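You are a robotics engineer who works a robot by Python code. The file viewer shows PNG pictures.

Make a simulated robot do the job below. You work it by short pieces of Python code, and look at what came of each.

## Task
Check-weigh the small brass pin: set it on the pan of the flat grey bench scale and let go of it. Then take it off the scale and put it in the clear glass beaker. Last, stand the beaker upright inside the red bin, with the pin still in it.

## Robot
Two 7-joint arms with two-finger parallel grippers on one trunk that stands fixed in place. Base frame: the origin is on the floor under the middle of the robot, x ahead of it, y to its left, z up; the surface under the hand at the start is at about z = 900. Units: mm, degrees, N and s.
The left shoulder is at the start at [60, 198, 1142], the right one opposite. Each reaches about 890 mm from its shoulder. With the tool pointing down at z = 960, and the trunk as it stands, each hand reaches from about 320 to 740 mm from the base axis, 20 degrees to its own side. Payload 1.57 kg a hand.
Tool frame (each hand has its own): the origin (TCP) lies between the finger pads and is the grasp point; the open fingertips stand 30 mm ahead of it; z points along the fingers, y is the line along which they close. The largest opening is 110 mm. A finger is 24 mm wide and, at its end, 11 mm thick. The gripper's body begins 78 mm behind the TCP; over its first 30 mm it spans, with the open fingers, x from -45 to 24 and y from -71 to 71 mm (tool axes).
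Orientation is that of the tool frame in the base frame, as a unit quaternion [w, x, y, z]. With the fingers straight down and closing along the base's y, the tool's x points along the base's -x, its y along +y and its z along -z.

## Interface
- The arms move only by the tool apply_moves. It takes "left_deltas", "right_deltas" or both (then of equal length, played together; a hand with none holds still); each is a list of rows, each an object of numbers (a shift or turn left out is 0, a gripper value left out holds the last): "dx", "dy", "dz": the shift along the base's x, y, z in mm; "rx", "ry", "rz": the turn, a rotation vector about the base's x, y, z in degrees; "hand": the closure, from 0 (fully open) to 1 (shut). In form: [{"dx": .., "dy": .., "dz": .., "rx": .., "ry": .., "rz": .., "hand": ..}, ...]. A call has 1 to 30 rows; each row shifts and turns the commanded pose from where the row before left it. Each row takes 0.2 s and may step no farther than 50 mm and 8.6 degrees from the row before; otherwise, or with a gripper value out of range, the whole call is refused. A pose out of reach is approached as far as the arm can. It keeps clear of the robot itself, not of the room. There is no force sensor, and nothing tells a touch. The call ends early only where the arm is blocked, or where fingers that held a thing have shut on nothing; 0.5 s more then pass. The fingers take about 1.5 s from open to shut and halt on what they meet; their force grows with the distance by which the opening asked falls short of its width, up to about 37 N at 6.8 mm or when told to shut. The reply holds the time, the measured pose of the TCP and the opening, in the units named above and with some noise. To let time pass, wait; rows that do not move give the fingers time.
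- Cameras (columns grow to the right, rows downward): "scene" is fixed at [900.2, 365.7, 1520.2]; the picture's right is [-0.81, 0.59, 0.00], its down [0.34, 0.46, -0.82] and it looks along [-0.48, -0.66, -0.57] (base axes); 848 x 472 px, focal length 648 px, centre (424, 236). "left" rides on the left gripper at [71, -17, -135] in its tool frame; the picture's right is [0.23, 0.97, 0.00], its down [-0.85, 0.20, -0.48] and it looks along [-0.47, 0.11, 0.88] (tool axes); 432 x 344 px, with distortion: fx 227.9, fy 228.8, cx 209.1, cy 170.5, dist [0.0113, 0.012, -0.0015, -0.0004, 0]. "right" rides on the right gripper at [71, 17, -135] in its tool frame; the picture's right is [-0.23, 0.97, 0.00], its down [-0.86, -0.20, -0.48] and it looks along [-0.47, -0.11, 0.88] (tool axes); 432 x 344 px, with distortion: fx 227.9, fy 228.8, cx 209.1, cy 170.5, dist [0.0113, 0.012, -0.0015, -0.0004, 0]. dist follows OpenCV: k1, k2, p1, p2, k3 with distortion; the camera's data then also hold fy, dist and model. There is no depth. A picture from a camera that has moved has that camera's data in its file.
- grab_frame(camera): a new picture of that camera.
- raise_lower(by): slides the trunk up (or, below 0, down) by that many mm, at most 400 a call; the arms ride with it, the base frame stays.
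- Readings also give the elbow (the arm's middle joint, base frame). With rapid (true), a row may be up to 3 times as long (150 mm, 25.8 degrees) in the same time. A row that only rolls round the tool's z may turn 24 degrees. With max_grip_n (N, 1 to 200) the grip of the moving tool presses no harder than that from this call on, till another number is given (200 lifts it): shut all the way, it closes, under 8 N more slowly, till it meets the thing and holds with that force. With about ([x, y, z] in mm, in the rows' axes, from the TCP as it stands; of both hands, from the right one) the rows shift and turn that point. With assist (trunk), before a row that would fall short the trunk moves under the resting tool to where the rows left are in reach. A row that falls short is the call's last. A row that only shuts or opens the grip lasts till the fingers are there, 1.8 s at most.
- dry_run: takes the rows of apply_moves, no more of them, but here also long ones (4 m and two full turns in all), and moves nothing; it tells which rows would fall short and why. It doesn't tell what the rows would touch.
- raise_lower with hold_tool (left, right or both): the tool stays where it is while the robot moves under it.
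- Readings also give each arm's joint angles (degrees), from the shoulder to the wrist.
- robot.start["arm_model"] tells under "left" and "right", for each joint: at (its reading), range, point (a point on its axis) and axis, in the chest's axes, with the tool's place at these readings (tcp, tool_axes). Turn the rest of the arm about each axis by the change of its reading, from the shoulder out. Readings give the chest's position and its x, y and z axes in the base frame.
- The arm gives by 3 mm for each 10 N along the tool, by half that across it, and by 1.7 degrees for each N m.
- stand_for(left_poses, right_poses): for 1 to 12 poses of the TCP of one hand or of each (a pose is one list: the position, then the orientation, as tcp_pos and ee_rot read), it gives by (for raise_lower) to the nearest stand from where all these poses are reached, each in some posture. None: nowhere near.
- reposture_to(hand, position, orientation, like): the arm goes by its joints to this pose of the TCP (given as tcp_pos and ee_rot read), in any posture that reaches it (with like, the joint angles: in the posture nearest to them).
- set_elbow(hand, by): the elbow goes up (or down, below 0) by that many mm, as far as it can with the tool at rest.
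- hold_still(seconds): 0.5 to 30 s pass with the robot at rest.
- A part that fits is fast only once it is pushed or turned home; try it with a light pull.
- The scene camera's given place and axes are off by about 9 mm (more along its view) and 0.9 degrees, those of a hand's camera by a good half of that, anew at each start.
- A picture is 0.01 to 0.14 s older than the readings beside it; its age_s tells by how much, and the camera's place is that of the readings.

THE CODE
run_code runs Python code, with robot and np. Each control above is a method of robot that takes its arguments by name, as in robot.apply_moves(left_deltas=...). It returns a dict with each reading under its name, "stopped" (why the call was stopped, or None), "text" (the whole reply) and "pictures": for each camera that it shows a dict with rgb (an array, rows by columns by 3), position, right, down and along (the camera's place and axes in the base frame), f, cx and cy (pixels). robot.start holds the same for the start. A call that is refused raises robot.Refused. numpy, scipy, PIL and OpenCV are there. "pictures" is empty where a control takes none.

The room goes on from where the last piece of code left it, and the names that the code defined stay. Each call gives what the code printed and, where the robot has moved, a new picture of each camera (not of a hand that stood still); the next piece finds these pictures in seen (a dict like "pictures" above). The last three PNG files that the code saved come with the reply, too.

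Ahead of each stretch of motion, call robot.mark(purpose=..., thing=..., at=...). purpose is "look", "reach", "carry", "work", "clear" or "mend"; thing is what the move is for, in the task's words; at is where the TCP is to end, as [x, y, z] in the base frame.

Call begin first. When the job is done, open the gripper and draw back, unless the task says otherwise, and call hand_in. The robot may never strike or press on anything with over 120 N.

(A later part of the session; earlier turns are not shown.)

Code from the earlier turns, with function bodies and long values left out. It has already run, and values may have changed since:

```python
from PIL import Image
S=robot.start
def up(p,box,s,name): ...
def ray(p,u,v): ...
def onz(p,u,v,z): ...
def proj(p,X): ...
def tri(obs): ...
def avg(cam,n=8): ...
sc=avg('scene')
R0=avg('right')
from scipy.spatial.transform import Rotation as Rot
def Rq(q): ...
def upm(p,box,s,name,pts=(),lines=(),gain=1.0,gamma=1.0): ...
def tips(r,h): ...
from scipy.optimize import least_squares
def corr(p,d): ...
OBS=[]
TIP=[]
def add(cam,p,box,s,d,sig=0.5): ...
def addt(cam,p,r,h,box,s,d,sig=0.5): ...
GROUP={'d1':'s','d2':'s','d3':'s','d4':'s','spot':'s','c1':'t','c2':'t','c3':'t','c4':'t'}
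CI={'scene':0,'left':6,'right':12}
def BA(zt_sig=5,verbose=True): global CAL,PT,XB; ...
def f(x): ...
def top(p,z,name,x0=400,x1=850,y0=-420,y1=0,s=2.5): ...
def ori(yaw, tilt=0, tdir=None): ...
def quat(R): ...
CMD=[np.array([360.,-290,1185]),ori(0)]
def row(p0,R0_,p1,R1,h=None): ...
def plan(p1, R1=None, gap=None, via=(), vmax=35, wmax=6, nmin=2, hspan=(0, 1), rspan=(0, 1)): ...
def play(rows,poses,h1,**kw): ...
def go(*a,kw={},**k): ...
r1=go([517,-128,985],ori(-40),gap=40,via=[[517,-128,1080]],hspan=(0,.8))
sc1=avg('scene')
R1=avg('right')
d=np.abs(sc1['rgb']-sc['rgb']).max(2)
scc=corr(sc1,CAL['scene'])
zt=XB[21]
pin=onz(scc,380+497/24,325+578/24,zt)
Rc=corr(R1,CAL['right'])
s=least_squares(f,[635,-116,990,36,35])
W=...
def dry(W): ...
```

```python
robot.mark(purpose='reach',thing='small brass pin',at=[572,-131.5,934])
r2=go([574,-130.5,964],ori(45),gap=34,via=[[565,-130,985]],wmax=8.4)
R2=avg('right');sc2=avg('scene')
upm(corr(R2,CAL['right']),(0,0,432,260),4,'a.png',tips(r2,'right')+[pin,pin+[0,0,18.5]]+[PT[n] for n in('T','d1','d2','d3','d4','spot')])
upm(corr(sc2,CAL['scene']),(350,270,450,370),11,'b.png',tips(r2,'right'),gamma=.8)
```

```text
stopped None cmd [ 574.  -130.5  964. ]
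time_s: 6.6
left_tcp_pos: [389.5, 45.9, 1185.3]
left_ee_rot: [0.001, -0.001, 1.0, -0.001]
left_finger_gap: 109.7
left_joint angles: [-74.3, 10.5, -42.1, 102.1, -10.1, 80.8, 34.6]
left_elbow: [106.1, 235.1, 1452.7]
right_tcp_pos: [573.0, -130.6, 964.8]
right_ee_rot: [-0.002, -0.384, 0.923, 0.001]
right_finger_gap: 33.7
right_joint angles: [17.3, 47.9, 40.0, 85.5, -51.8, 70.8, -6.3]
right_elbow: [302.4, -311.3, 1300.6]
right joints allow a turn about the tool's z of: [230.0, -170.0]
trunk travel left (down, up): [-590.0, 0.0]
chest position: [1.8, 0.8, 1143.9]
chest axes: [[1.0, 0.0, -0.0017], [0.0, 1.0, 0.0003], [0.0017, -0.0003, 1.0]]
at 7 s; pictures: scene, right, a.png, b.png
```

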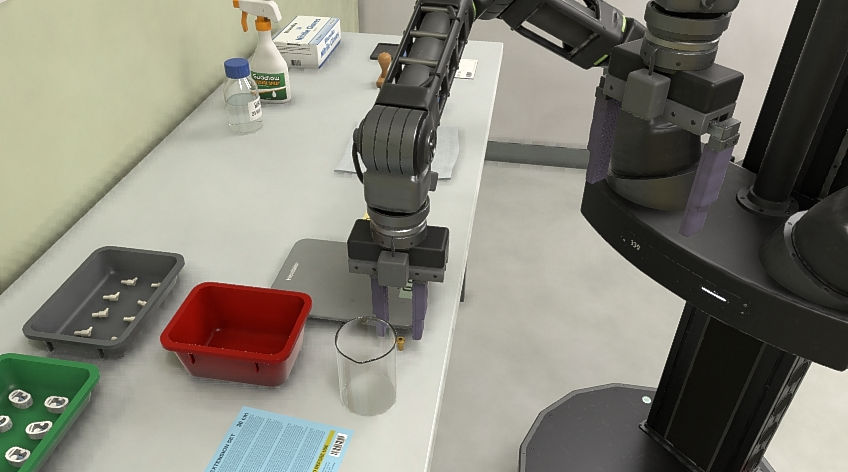

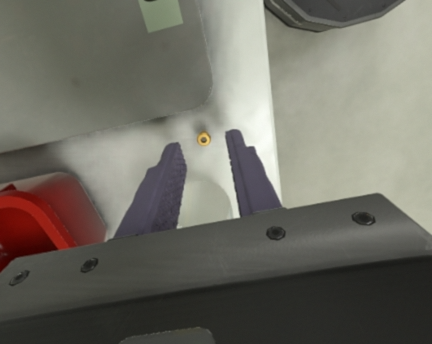

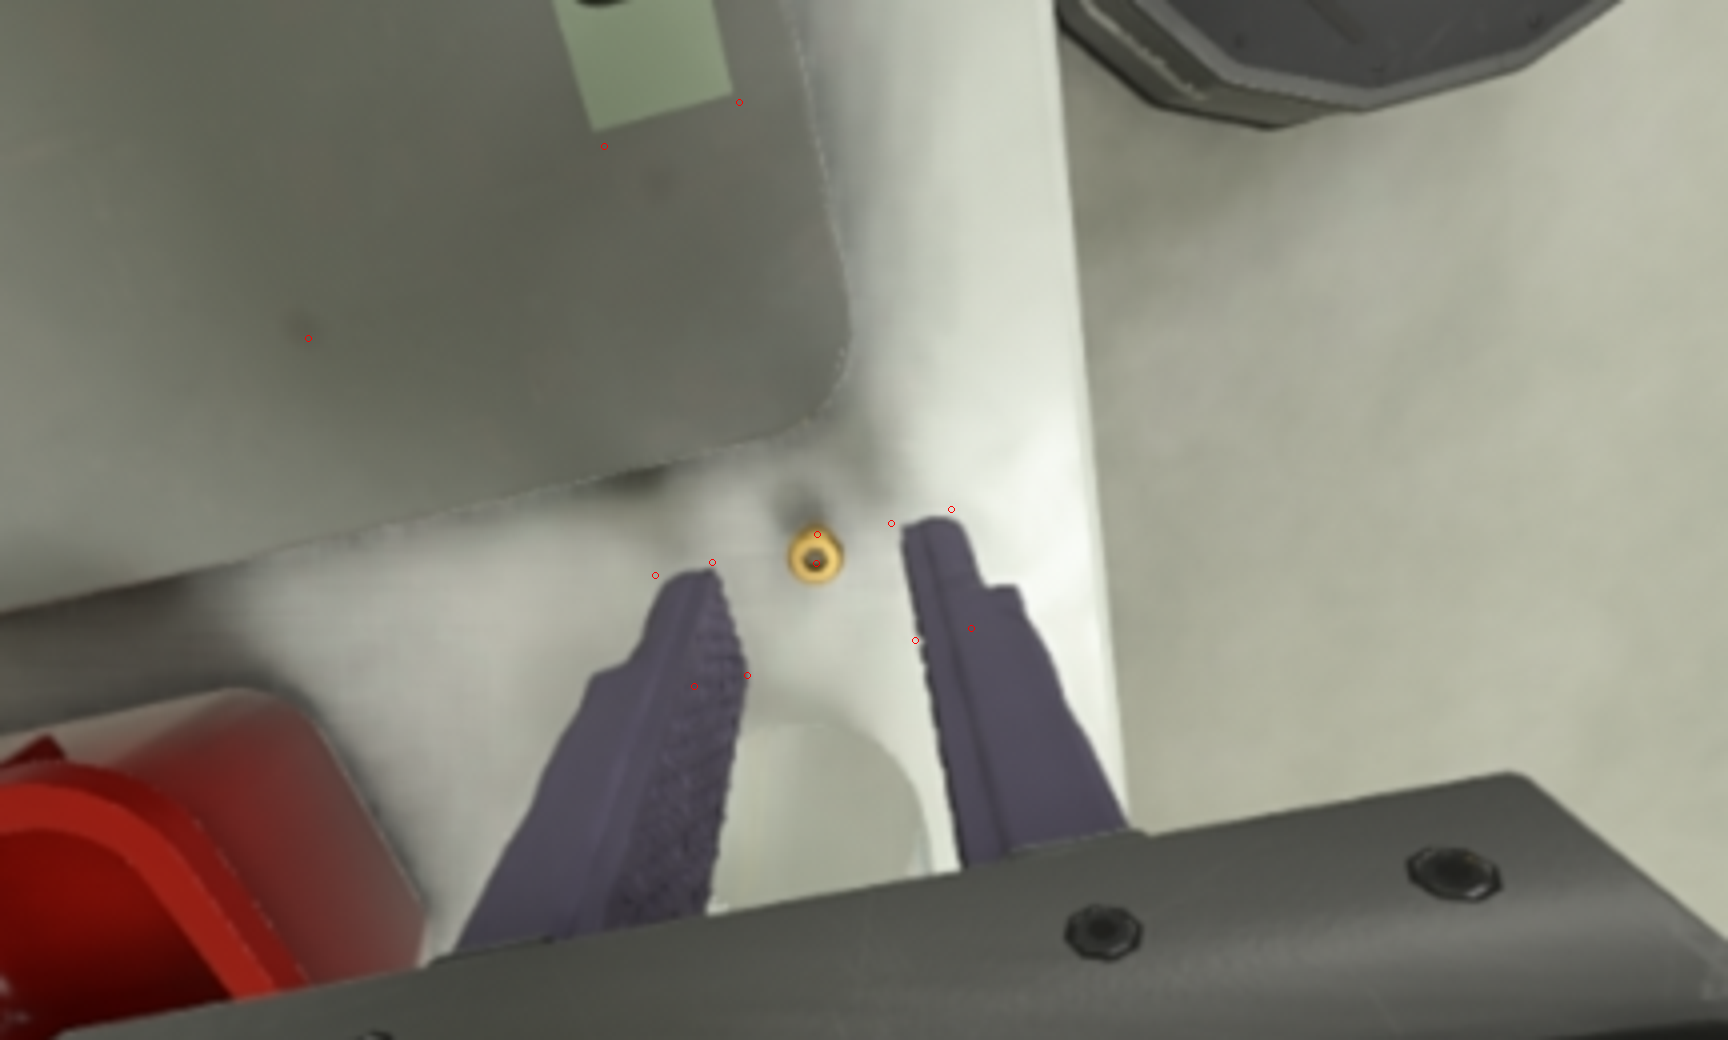

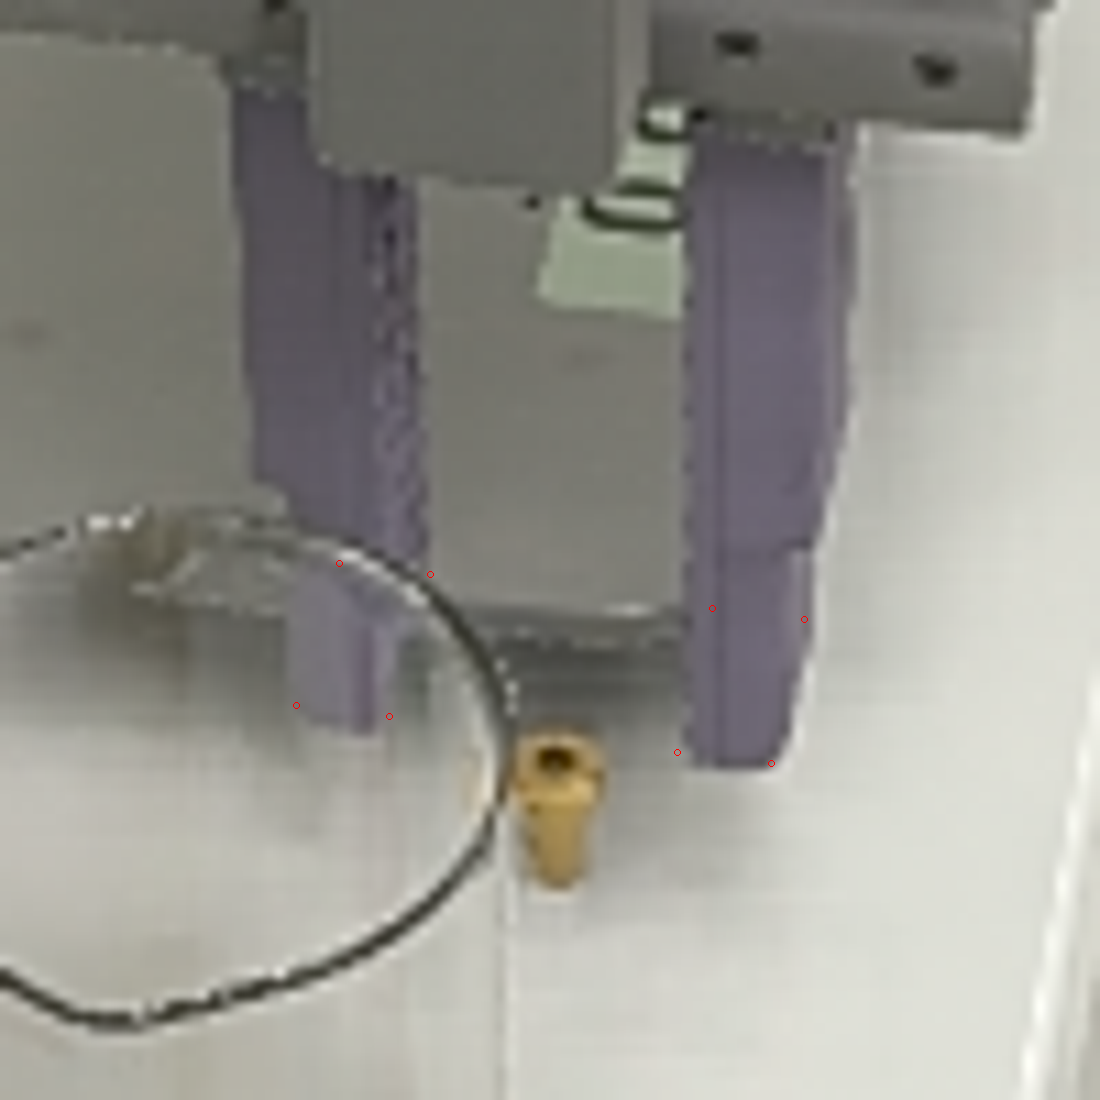

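```python
add('right',R2,(0,0),4,dict(d2=(733,93),d3=(594,132),pin=(815.5,560)))
add('right',R2,(0,0),4,dict(spot=(301,327)),1.0)
add('scene',sc2,(350,270),11,dict(pin=(555,762)))
addt('right',R2,r2,'right',(0,0),4,{(1,-1):(716,568),(-1,-1):(748,678),(1,1):(901,527)})
addt('scene',sc2,r2,'right',(350,270),11,{(-1,-1):(380,736),(-1,1):(680,767)},0.7)
POSE={id(R0):0,id(R1):1,id(R2):2}; RD={id(S):0,id(r1):1,id(r2):2}; RDS=[S,r1,r2]
def BA2(verbose=True):
    names=sorted({o[2] for o in OBS}); n=len(names)
    x0=XB[:23].copy()
    for m in names:
        o=[o for o in OBS if o[2]==m][0]; x0=np.r_[x0,PT.get(m,onz(o[1],o[3],o[4],915))]
    x0=np.r_[x0,np.zeros(6*len(RDS))]
    def T(x,k):
        e=x[23+3*n+6*k:29+3*n+6*k];Q=Rot.from_rotvec(np.radians(e[3:])).as_matrix();c=np.array(RDS[k]['right_tcp_pos'])
        return Q,c-Q@c+e[:3]
    def cam(x,c,p):
        q=corr(p,x[CI[c]:CI[c]+6])
        if c=='right':
            Q,t=T(x,POSE[id(p)]);q['position']=Q@q['position']+t
            for a in('right','down','along'):q[a]=Q@q[a]
        return q
    def res(x):
        r=[];P={m:x[23+3*i:26+3*i] for i,m in enumerate(names)};cc={}
        def C(c,p):
            if id(p) not in cc: cc[id(p)]=cam(x,c,p)
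            return cc[id(p)]
        for c,p,m,u,v,s in OBS: r+=list((proj(C(c,p),P[m])-[u,v])/s)
        for c,p,rd,h,sx,sy,u,v,s in TIP:
            X=np.array(rd[h+'_tcp_pos'])+Rq(rd[h+'_ee_rot'])@np.array([sx*x[20],sy*(rd[h+'_finger_gap']/2+x[19]),x[18]])
            if h=='right':Q,t=T(x,RD[id(rd)]);X=Q@X+t
            r+=list((proj(C(c,p),X)-[u,v])/s)
        r+=list(x[:6]/[6,6,10,.7,.7,.7])+list(x[6:12]/[3,3,5,.4,.4,.4])+list(x[12:18]/[3,3,5,.4,.4,.4])
        r+=[(x[18]-30)/1,x[19]/1.5,(x[20]-12)/.5,(x[21]-900)/5]
        for m in names:
            if m in GROUP: r.append((P[m][2]-x[21 if GROUP[m]=='t' else 22])/0.3)
        r+=list(x[23+3*n:]/np.tile([.6,.6,.6,.15,.15,.15],len(RDS)))
        return np.array(r)
    s=least_squares(res,x0);x=s.x;sd=np.sqrt(np.diag(np.linalg.pinv(s.jac.T@s.jac)))
    globals().update(CAL={c:x[i:i+6] for c,i in CI.items()},PT={m:x[23+3*i:26+3*i] for i,m in enumerate(names)},XB=x)
    print({c:v.round(2) for c,v in CAL.items()}); print('tip,gap,hw,zt,zs',x[18:23].round(2),sd[18:23].round(2))
    for i,m in enumerate(names): print(m,PT[m].round(1),sd[23+3*i:26+3*i].round(1))
    print(x[23+3*n:].reshape(-1,6).round(2));print('rms',np.sqrt(np.mean(s.fun**2)))
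    for i,o in enumerate(OBS+TIP):
        e=s.fun[2*i:2*i+2]
        if np.abs(e).max()>2: print('big',i,o[0],o[2] if i<len(OBS) else o[3:6],e.round(1))
BA2()
print('pin in tool',Rq(r2['right_ee_rot']).T@(PT['pin']-r2['right_tcp_pos']))
print('pin base',onz(corr(sc1,CAL['scene']),380+497/24,325+578/24,XB[21]))
```

```text
{'scene': array([-1.51,  3.39, -3.08, -0.96,  0.3 , -0.64]), 'left': array([ 0.39,  1.11,  4.59,  0.19, -0.06,  0.22]), 'right': array([ 0.61, -0.49,  6.7 ,  0.19,  0.52, -0.05])}
tip,gap,hw,zt,zs [ 29.56   0.51  11.51 900.55 918.83] [0.92 0.18 0.11 1.53 1.27]
T [ 459.3 -253.2  919.5] [0.7 1.  1.4]
c1 [ 359.7 -403.5  900.6] [1.1 1.4 1.5]
c2 [ 411.5 -458.2  900.5] [1.2 1.5 1.5]
c3 [ 452.8 -316.6  900.5] [0.9 1.3 1.5]
d1 [ 468.5 -227.   918.8] [0.6 0.8 1.3]
d2 [ 511.  -184.5  918.8] [0.6 0.6 1.3]
d3 [ 527.9 -200.9  918.9] [0.6 0.7 1.3]
d4 [ 485.5 -243.9  918.8] [0.6 0.9 1.3]
k1 [ 256.2 -432.7  906.3] [1.3 1.7 2.3]
k2 [ 418.  -578.7  907. ] [1.4 2.2 2.2]
pin [ 571.3 -132.1  918.8] [0.6 0.6 1.4]
spot [ 583.2 -232.3  918.8] [0.7 0.9 1.3]
[[-0.15  0.3  -0.44  0.    0.05  0.04]
 [ 0.13 -0.76  0.64 -0.13  0.02  0.05]
 [ 0.28  0.42 -0.17  0.01 -0.01 -0.02]]
rms 0.6416630167055162
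big 39 right ('right', 1, -1) [ 2.7 -0.8]
big 40 right ('right', -1, -1) [ 2.1 -1.4]
big 52 right ('right', 1, -1) [-2.2 -0.2]
big 54 right ('right', 1, 1) [-2.2 -0.4]
pin in tool [ 2.16876062  0.01993056 45.99737267]
pin base [ 571.01694242 -132.35771537  900.54585372]
at 7 s; pictures: none, as the robot has not moved
```

```python
def tgt(r,p): return CMD[0]+np.array(p,float)-np.array(r['right_tcp_pos'])
robot.mark(purpose='reach',thing='small brass pin',at=[571.3,-132.1,935.5])
r3=go(tgt(r2,[571.3,-132.1,935.5]),vmax=10)
R3=avg('right');sc3=avg('scene')
upm(corr(R3,CAL['right']),(150,100,270,200),10,'a.png',tips(r3,'right')+[PT['pin']])
upm(corr(sc3,CAL['scene']),(350,280,450,380),11,'b.png',tips(r3,'right'),gamma=.8)
```

```text
stopped None cmd [ 572.3 -132.   934.7]
time_s: 7.9
left_tcp_pos: [389.5, 45.9, 1185.3]
left_ee_rot: [0.001, -0.001, 1.0, -0.001]
left_finger_gap: 109.7
left_joint angles: [-74.3, 10.5, -42.1, 102.1, -10.1, 80.8, 34.6]
left_elbow: [106.1, 235.1, 1452.7]
right_tcp_pos: [571.5, -131.7, 935.0]
right_ee_rot: [-0.003, -0.382, 0.924, 0.001]
right_finger_gap: 33.7
right_joint angles: [17.7, 49.7, 38.2, 87.1, -53.4, 67.4, -5.1]
right_elbow: [306.0, -310.8, 1291.5]
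right joints allow a turn about the tool's z of: [230.0, -170.0]
trunk travel left (down, up): [-590.0, 0.0]
chest position: [1.8, 0.8, 1143.9]
chest axes: [[1.0, 0.0, -0.0017], [0.0, 1.0, 0.0003], [0.0017, -0.0003, 1.0]]
at 8 s; pictures: scene, right, a.png, b.png
```

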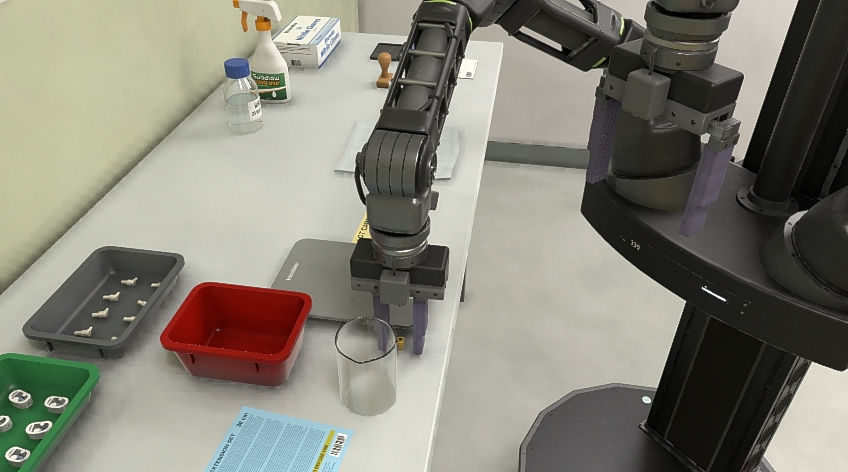

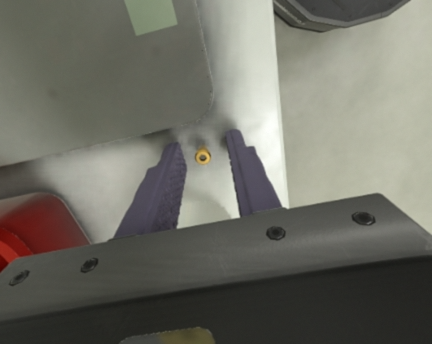

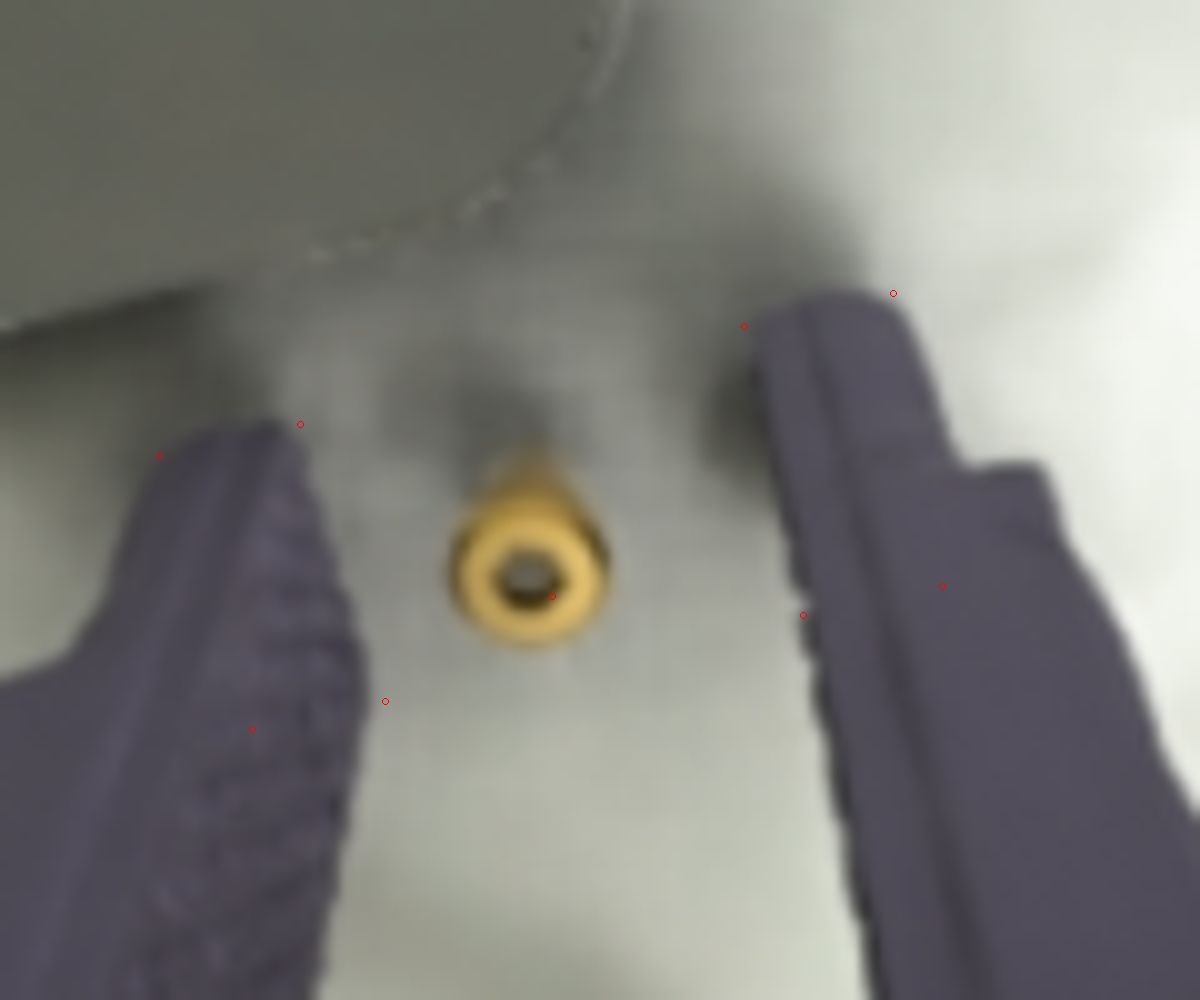

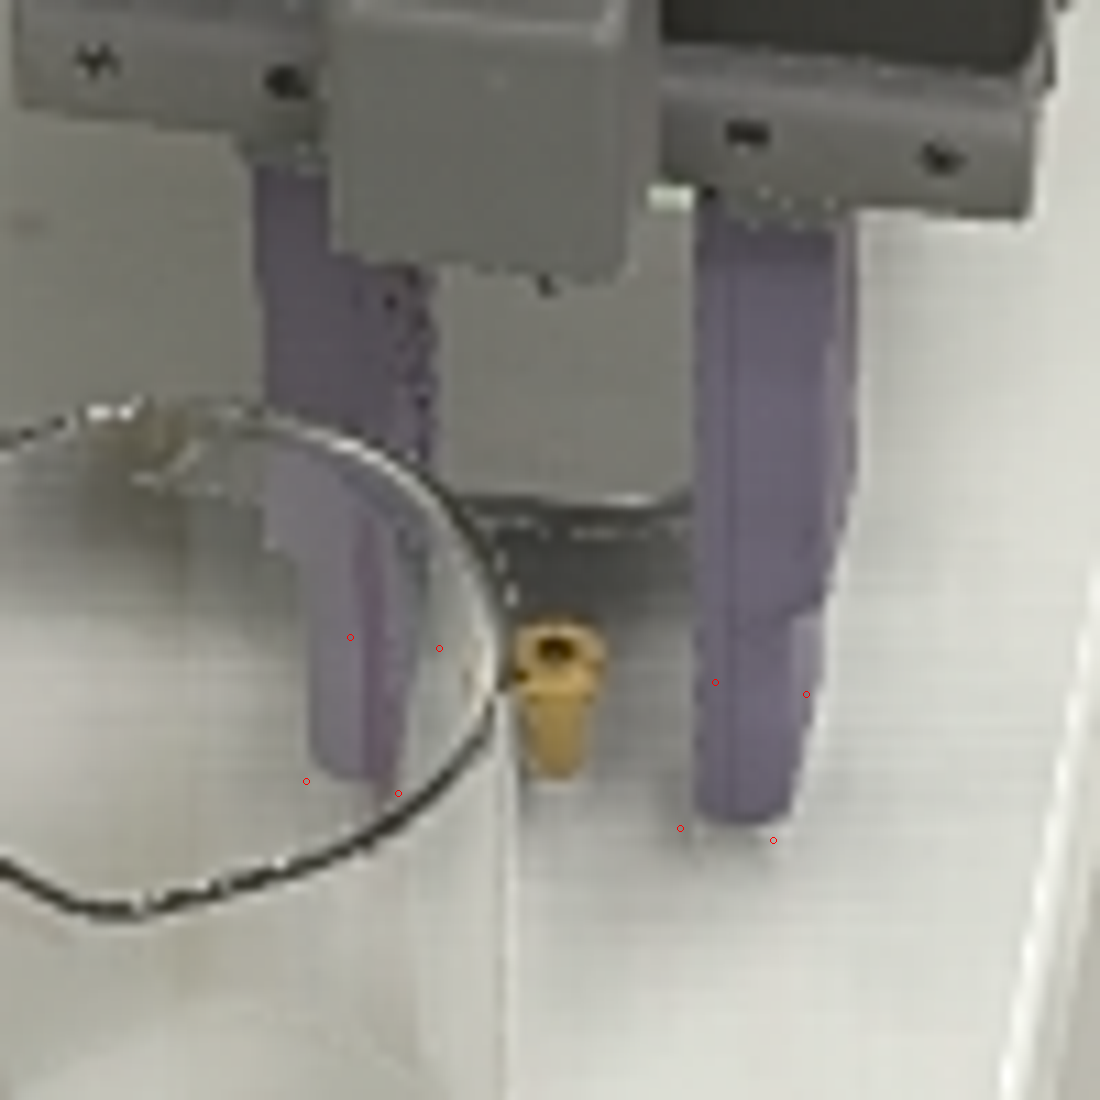

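```python
robot.mark(purpose='reach',thing='small brass pin',at=[572.4,-132.6,935])
rows=[dict(dx=.5,dy=-.5,hand=1-28/110),dict(dx=.4,dy=-.4,hand=1-23/110),dict(hand=1.)]
r4=play(rows,[(CMD[0]+[.9,-.9,0],CMD[1])],1.,max_grip_n=7)
R4=avg('right');sc4=avg('scene')
upm(corr(R4,CAL['right']),(150,100,270,200),10,'a.png',tips(r4,'right')+[PT['pin']])
upm(corr(sc4,CAL['scene']),(350,280,450,380),11,'b.png',gamma=.8)
```

```text
stopped None cmd [ 573.2 -132.9  934.7]
time_s: 10.2
left_tcp_pos: [389.4, 45.9, 1185.4]
left_ee_rot: [0.001, -0.001, 1.0, -0.001]
left_finger_gap: 109.7
left_joint angles: [-74.3, 10.5, -42.1, 102.1, -10.1, 80.8, 34.6]
left_elbow: [106.1, 235.1, 1452.7]
right_tcp_pos: [572.2, -131.8, 936.3]
right_ee_rot: [-0.002, -0.382, 0.924, 0.002]
right_finger_gap: 10.8
right_joint angles: [17.7, 49.7, 38.2, 86.8, -53.2, 67.4, -5.5]
right_elbow: [306.0, -310.8, 1291.5]
right joints allow a turn about the tool's z of: [230.0, -170.0]
trunk travel left (down, up): [-590.0, 0.0]
chest position: [1.6, 0.8, 1143.9]
chest axes: [[1.0, 0.0, -0.0016], [0.0, 1.0, 0.0003], [0.0016, -0.0003, 1.0]]
at 10 s; pictures: scene, right, a.png, b.png
```

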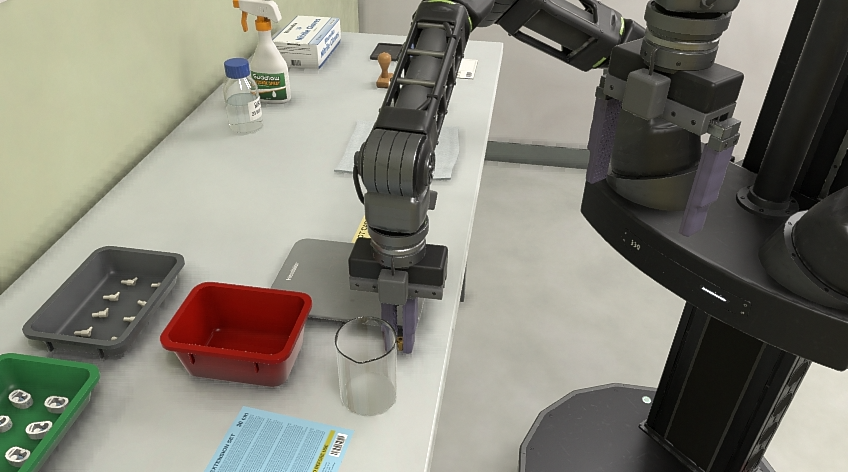

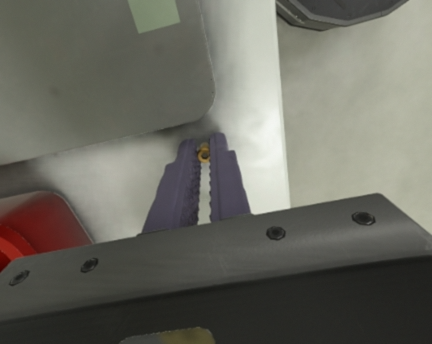

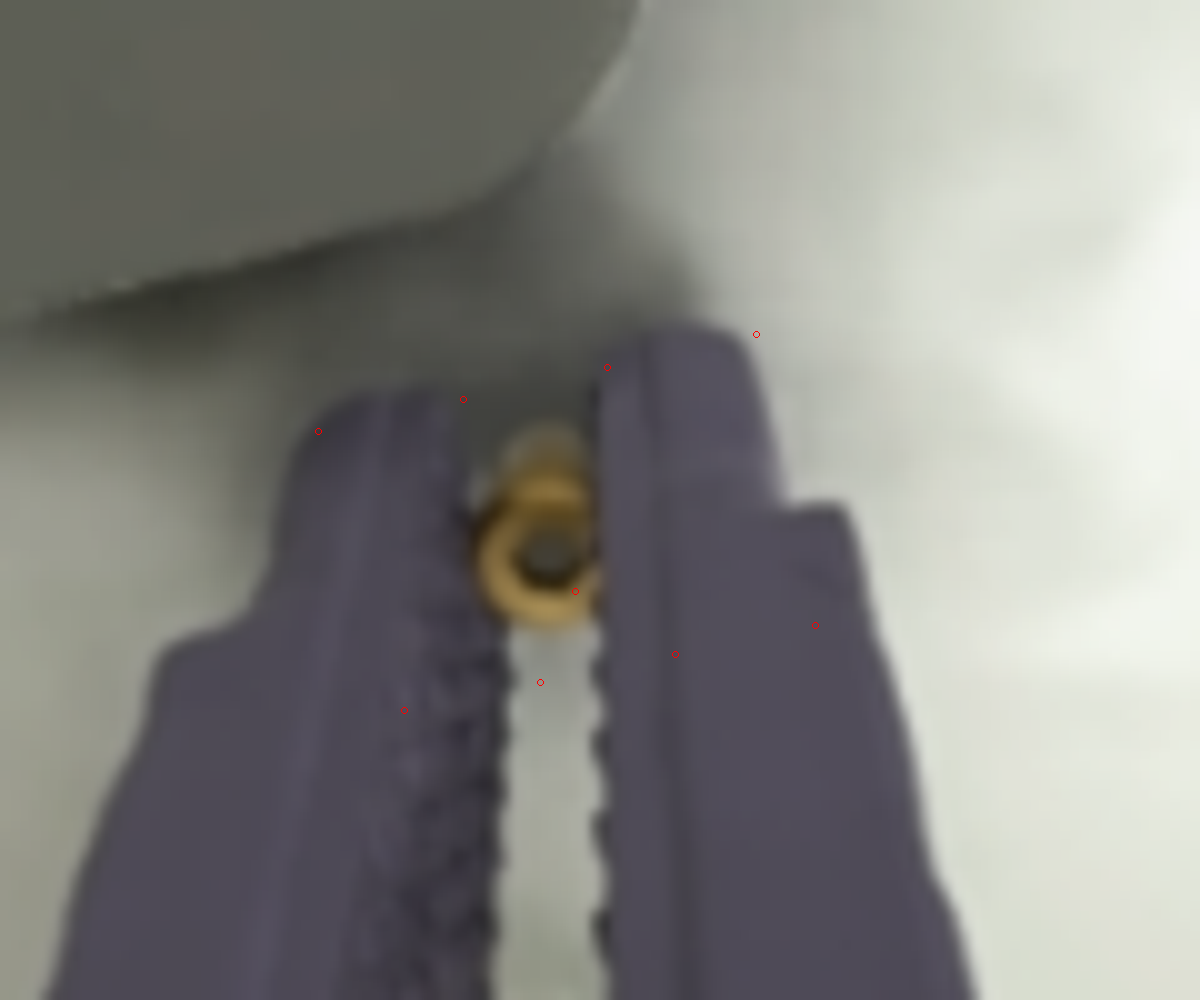

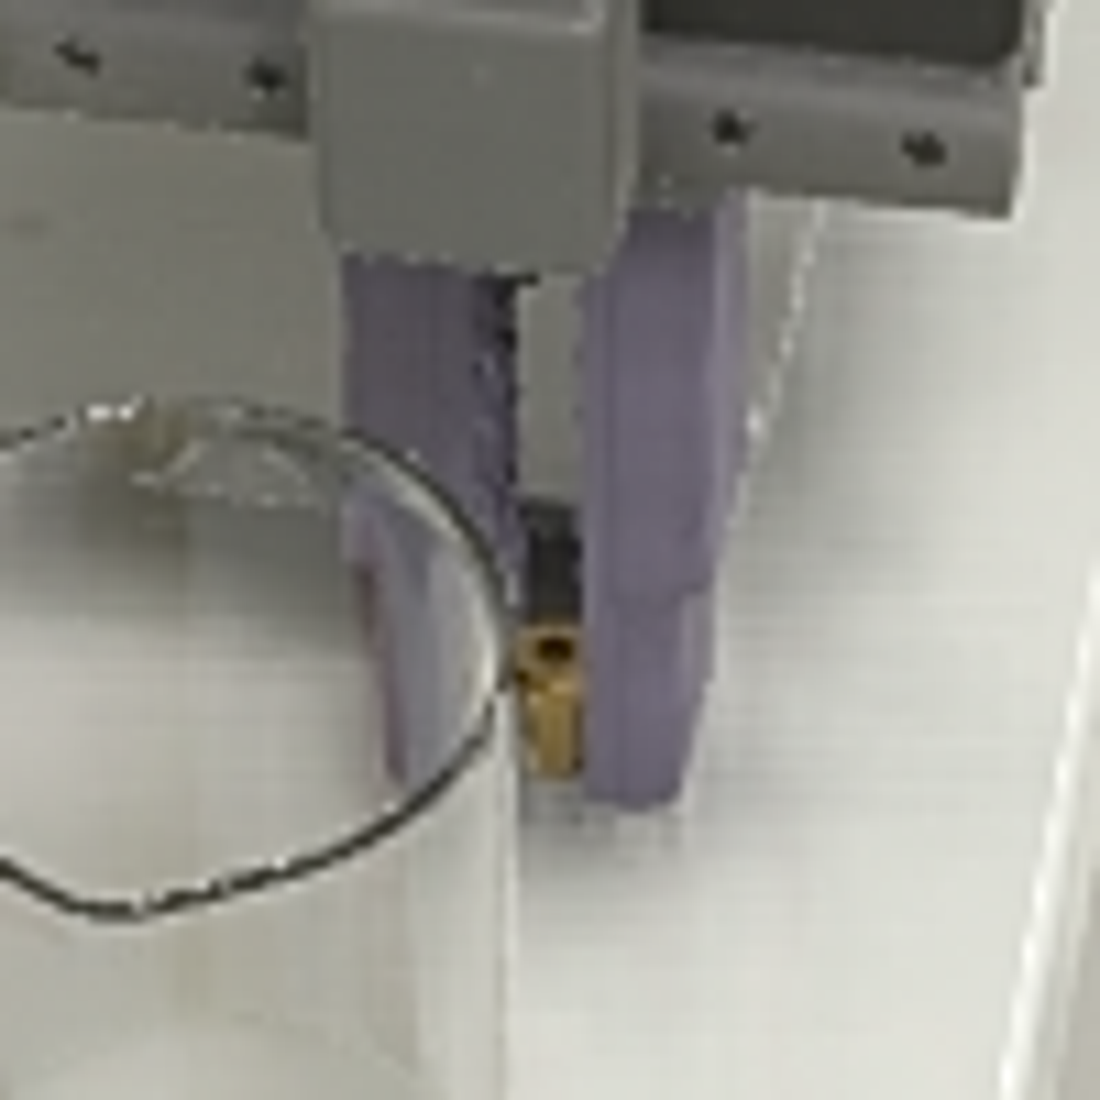

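```python
robot.mark(purpose='carry',thing='small brass pin to the pan of the scale',at=[570,-274,954.5])
p0=CMD[0].copy();p1=tgt(r4,[570,-274,959.5])
r5=go(p1,via=[p0+[0,0,55],p0+[0,0,65],p1+[0,0,45]],vmax=28)
R5=avg('right');sc5=avg('scene')
upm(corr(R5,CAL['right']),(150,100,270,200),10,'a.png')
upm(corr(sc5,CAL['scene']),(300,220,430,310),10,'b.png',[np.array(r5['right_tcp_pos'])+PT['pin']-r4['right_tcp_pos']],gamma=.8)
upm(corr(R5,CAL['right']),(0,0,432,260),4,'c.png',[PT[n] for n in('T','d1','d2','d3','d4','spot')])
```

```text
stopped None cmd [ 571.  -275.1  957.9]
time_s: 12.5
left_tcp_pos: [389.4, 45.5, 1185.3]
left_ee_rot: [0.001, -0.001, 1.0, -0.001]
left_finger_gap: 109.7
left_joint angles: [-74.3, 10.6, -42.0, 102.0, -10.0, 80.9, 34.6]
left_elbow: [106.1, 235.1, 1452.7]
right_tcp_pos: [570.0, -275.1, 958.6]
right_ee_rot: [0.0, -0.381, 0.924, 0.0]
right_finger_gap: 10.7
right_joint angles: [30.2, 40.0, 35.0, 86.7, -46.5, 66.5, -24.7]
right_elbow: [260.7, -361.9, 1313.9]
right joints allow a turn about the tool's z of: [260.0, -150.0]
trunk travel left (down, up): [-590.0, 0.0]
chest position: [1.6, 0.4, 1143.5]
chest axes: [[1.0, 0.0, -0.0016], [0.0, 1.0, 0.0006], [0.0016, -0.0006, 1.0]]
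at 12 s; pictures: scene, right, a.png, b.png, c.png
```

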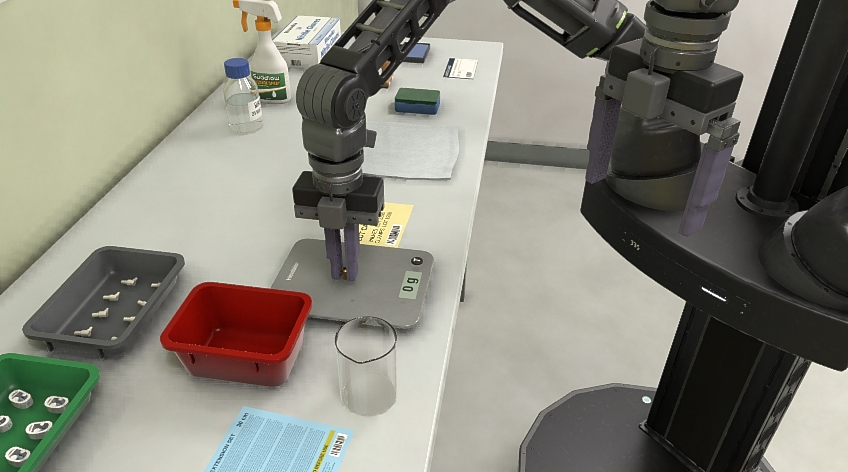

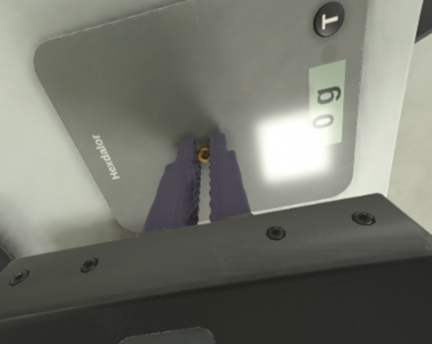

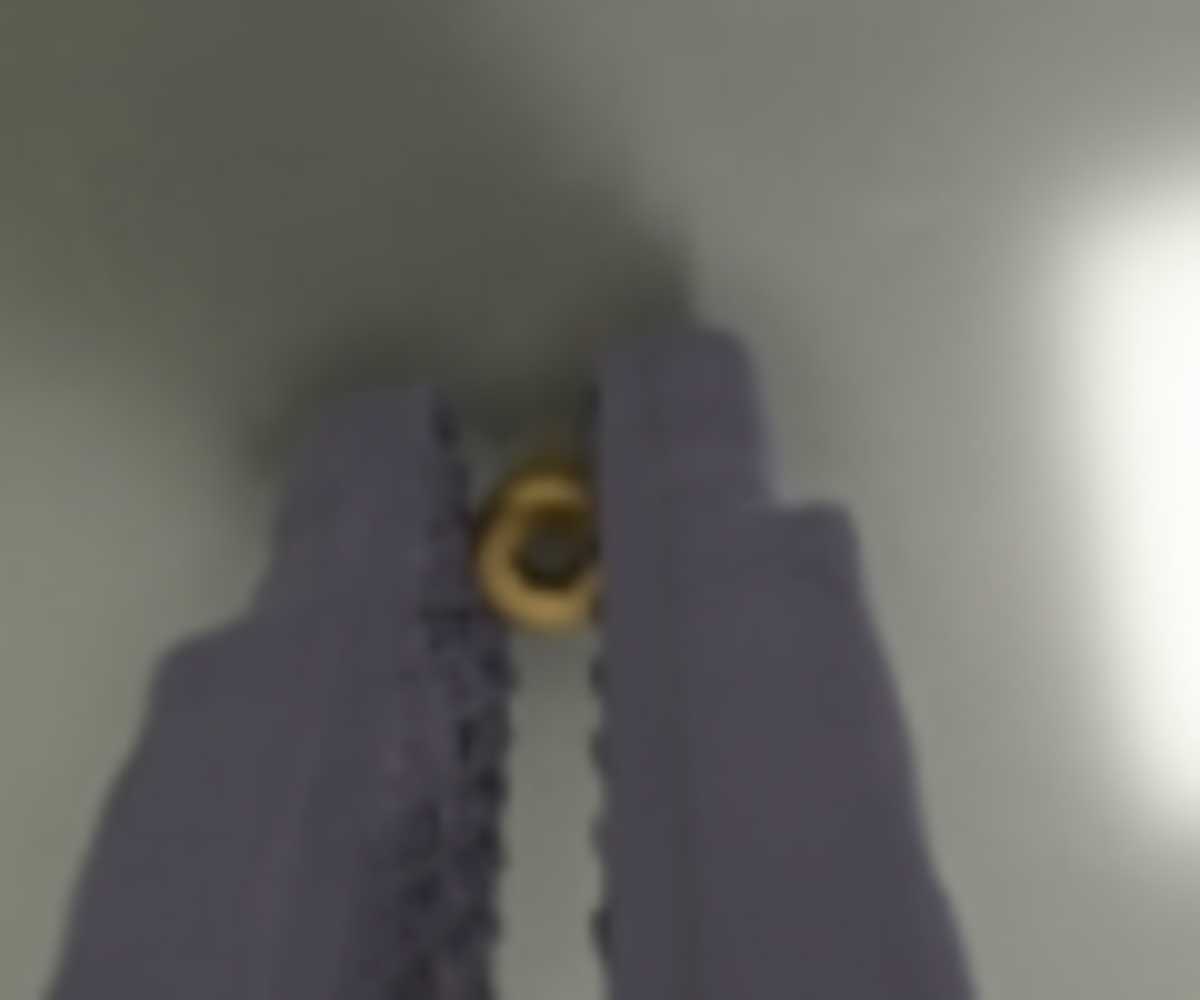

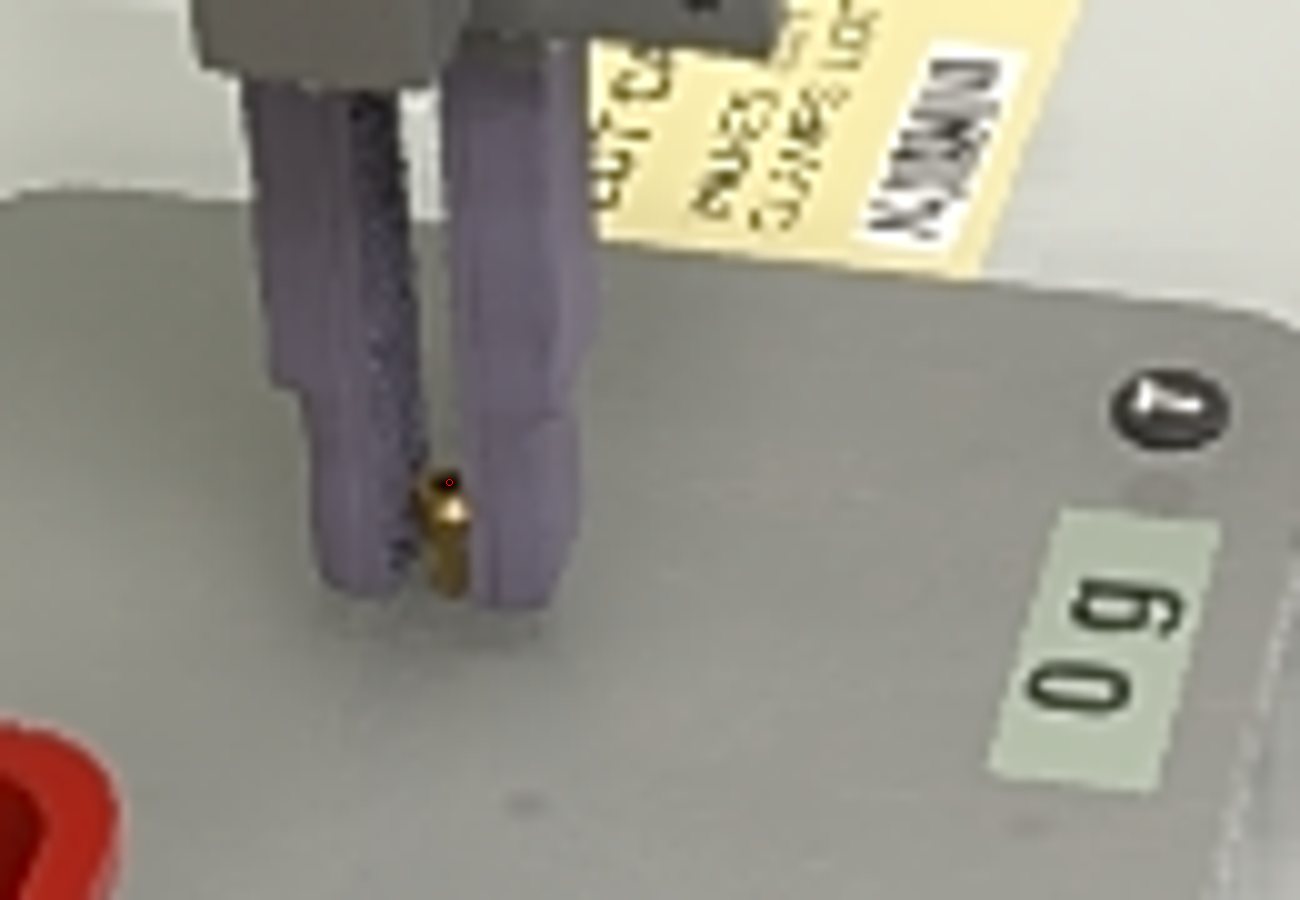

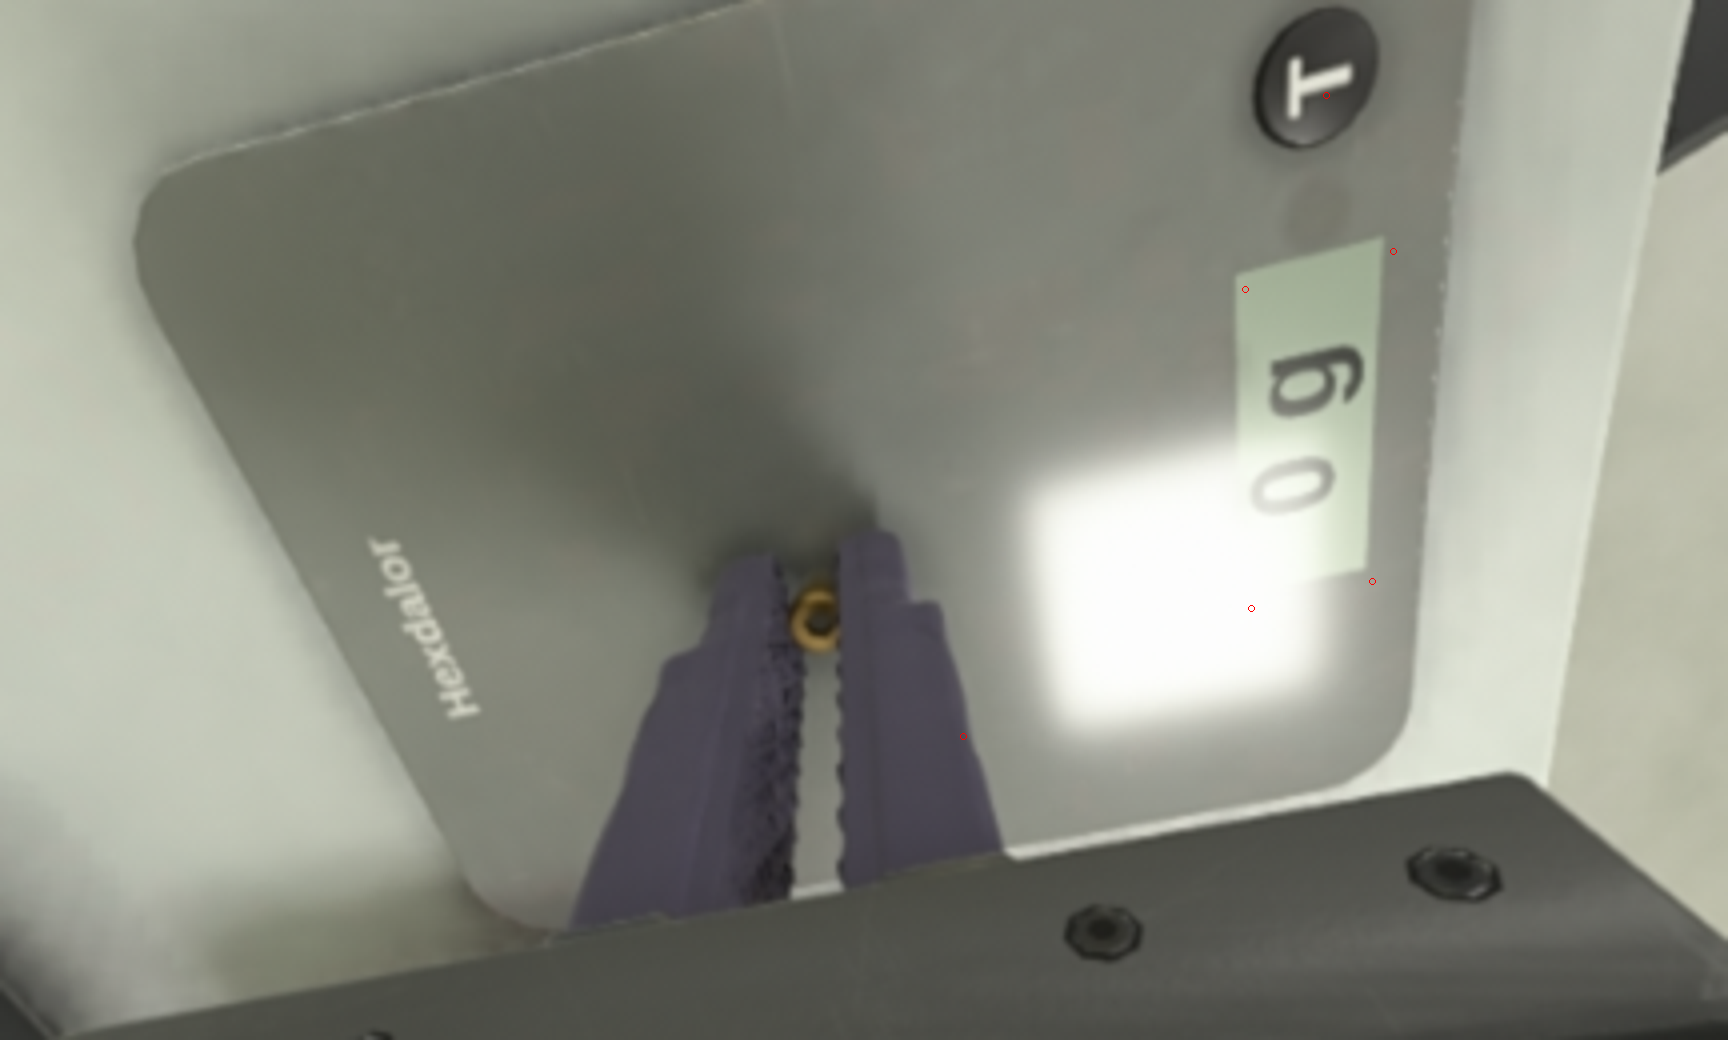

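```python
for r,p in[(S,S['pictures']['right']),(S,R0),(r1,R1),(r2,R2),(r3,R3),(r4,R4),(r5,R5),(r5,seen['right'])]:
    R=Rq(r['right_ee_rot']);print((R.T@(p['position']-r['right_tcp_pos'])).round(1),(R.T@p['along']).round(4),(R.T@p['right']).round(4))
add('right',R5,(0,0),4,dict(d1=(1384,237),d2=(1366,568),d4=(1235,275),T=(1319,80),pin5=(819.5,622)))
add('scene',sc5,(300,220),10,dict(pin5=(447,481)))
add('right',R3,(150,100),10,dict(pin=(530,581)))
add('right',R4,(150,100),10,dict(pin4=(549,556)))
add('scene',sc4,(350,280),11,dict(pin4=(555,650)))
for p,r in[(R3,r3),(R4,r4),(R5,r5)]:
    POSE[id(p)]=len(RDS);RD[id(r)]=len(RDS);RDS.append(r)
upm(R3,(110,0,200,50),10,'a.png');upm(R4,(110,0,200,50),10,'b.png')
BA2()
```

```text
[  69.6   16.5 -136.2] [-0.4635 -0.1099  0.8792] [-0.2274  0.9738  0.0018]
[  69.6   16.5 -136.2] [-0.4635 -0.1099  0.8792] [-0.2274  0.9738  0.0018]
[  69.7   17.1 -134.2] [-0.4642 -0.1092  0.879 ] [-0.2286  0.9736  0.0002]
[  68.9   17.5 -134.7] [-0.4635 -0.1087  0.8795] [-0.2291  0.9735 -0.0004]
[  71.2   16.9 -135.7] [-0.4661 -0.1081  0.8781] [-0.2275  0.9739 -0.0009]
[  71.4   15.9 -133.5] [-0.467  -0.1091  0.8775] [-0.2281  0.9737 -0.0003]
[  72.1   16.  -134.7] [-0.467  -0.1075  0.8776] [-0.2258  0.9741 -0.0009]
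[  72.1   16.  -134.7] [-0.467  -0.1075  0.8776] [-0.2258  0.9741 -0.0009]
{'scene': array([-2.29,  3.11, -3.96, -0.98,  0.33, -0.58]), 'left': array([ 0.54,  1.63,  4.36,  0.36, -0.11,  0.26]), 'right': array([ 1.28, -0.1 ,  6.36,  0.32,  0.3 , -0.01])}
tip,gap,hw,zt,zs [ 29.61   0.6   11.52 899.5  917.51] [0.92 0.17 0.11 1.45 1.15]
T [ 458.6 -254.4  918.6] [0.5 0.6 1.2]
c1 [ 358.6 -405.1  899.5] [1.  1.2 1.5]
c2 [ 410.5 -460.1  899.5] [1.1 1.3 1.5]
c3 [ 451.9 -318.2  899.5] [0.8 1.1 1.4]
d1 [ 467.9 -228.4  917.5] [0.5 0.5 1.2]
d2 [ 510.6 -185.6  917.5] [0.4 0.5 1.2]
d3 [ 527.5 -202.1  917.6] [0.5 0.5 1.2]
d4 [ 485.  -245.4  917.5] [0.5 0.5 1.2]
k1 [ 254.5 -434.5  904.8] [1.2 1.5 2.2]
k2 [ 416.7 -581.6  905.6] [1.3 1.9 2.1]
pin [ 571.3 -133.1  917.9] [0.5 0.5 1.3]
pin4 [ 570.5 -134.5  916.8] [0.6 0.6 1.4]
pin5 [ 568.6 -277.5  939.9] [0.6 0.6 1.3]
spot [ 583.  -233.9  917.5] [0.6 0.7 1.2]
[[-0.28  0.09 -0.42 -0.04  0.08  0.02]
 [ 0.08 -0.82  0.67 -0.13  0.03  0.05]
 [ 0.17 -0.4  -0.48 -0.03  0.01 -0.02]
 [-0.12  0.52  0.07  0.01  0.   -0.  ]
 [-0.08  0.07 -0.01  0.    0.   -0.  ]
 [ 0.55  0.52  0.3   0.05 -0.   -0.07]]
rms 0.6213792702163186
big 48 right ('right', 1, -1) [ 3.1 -0.6]
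big 49 right ('right', -1, -1) [ 2.5 -1.4]
big 61 right ('right', 1, -1) [-2.3 -0.2]
big 63 right ('right', 1, 1) [-2.2 -0.5]
at 12 s; pictures: a.png, b.png
```

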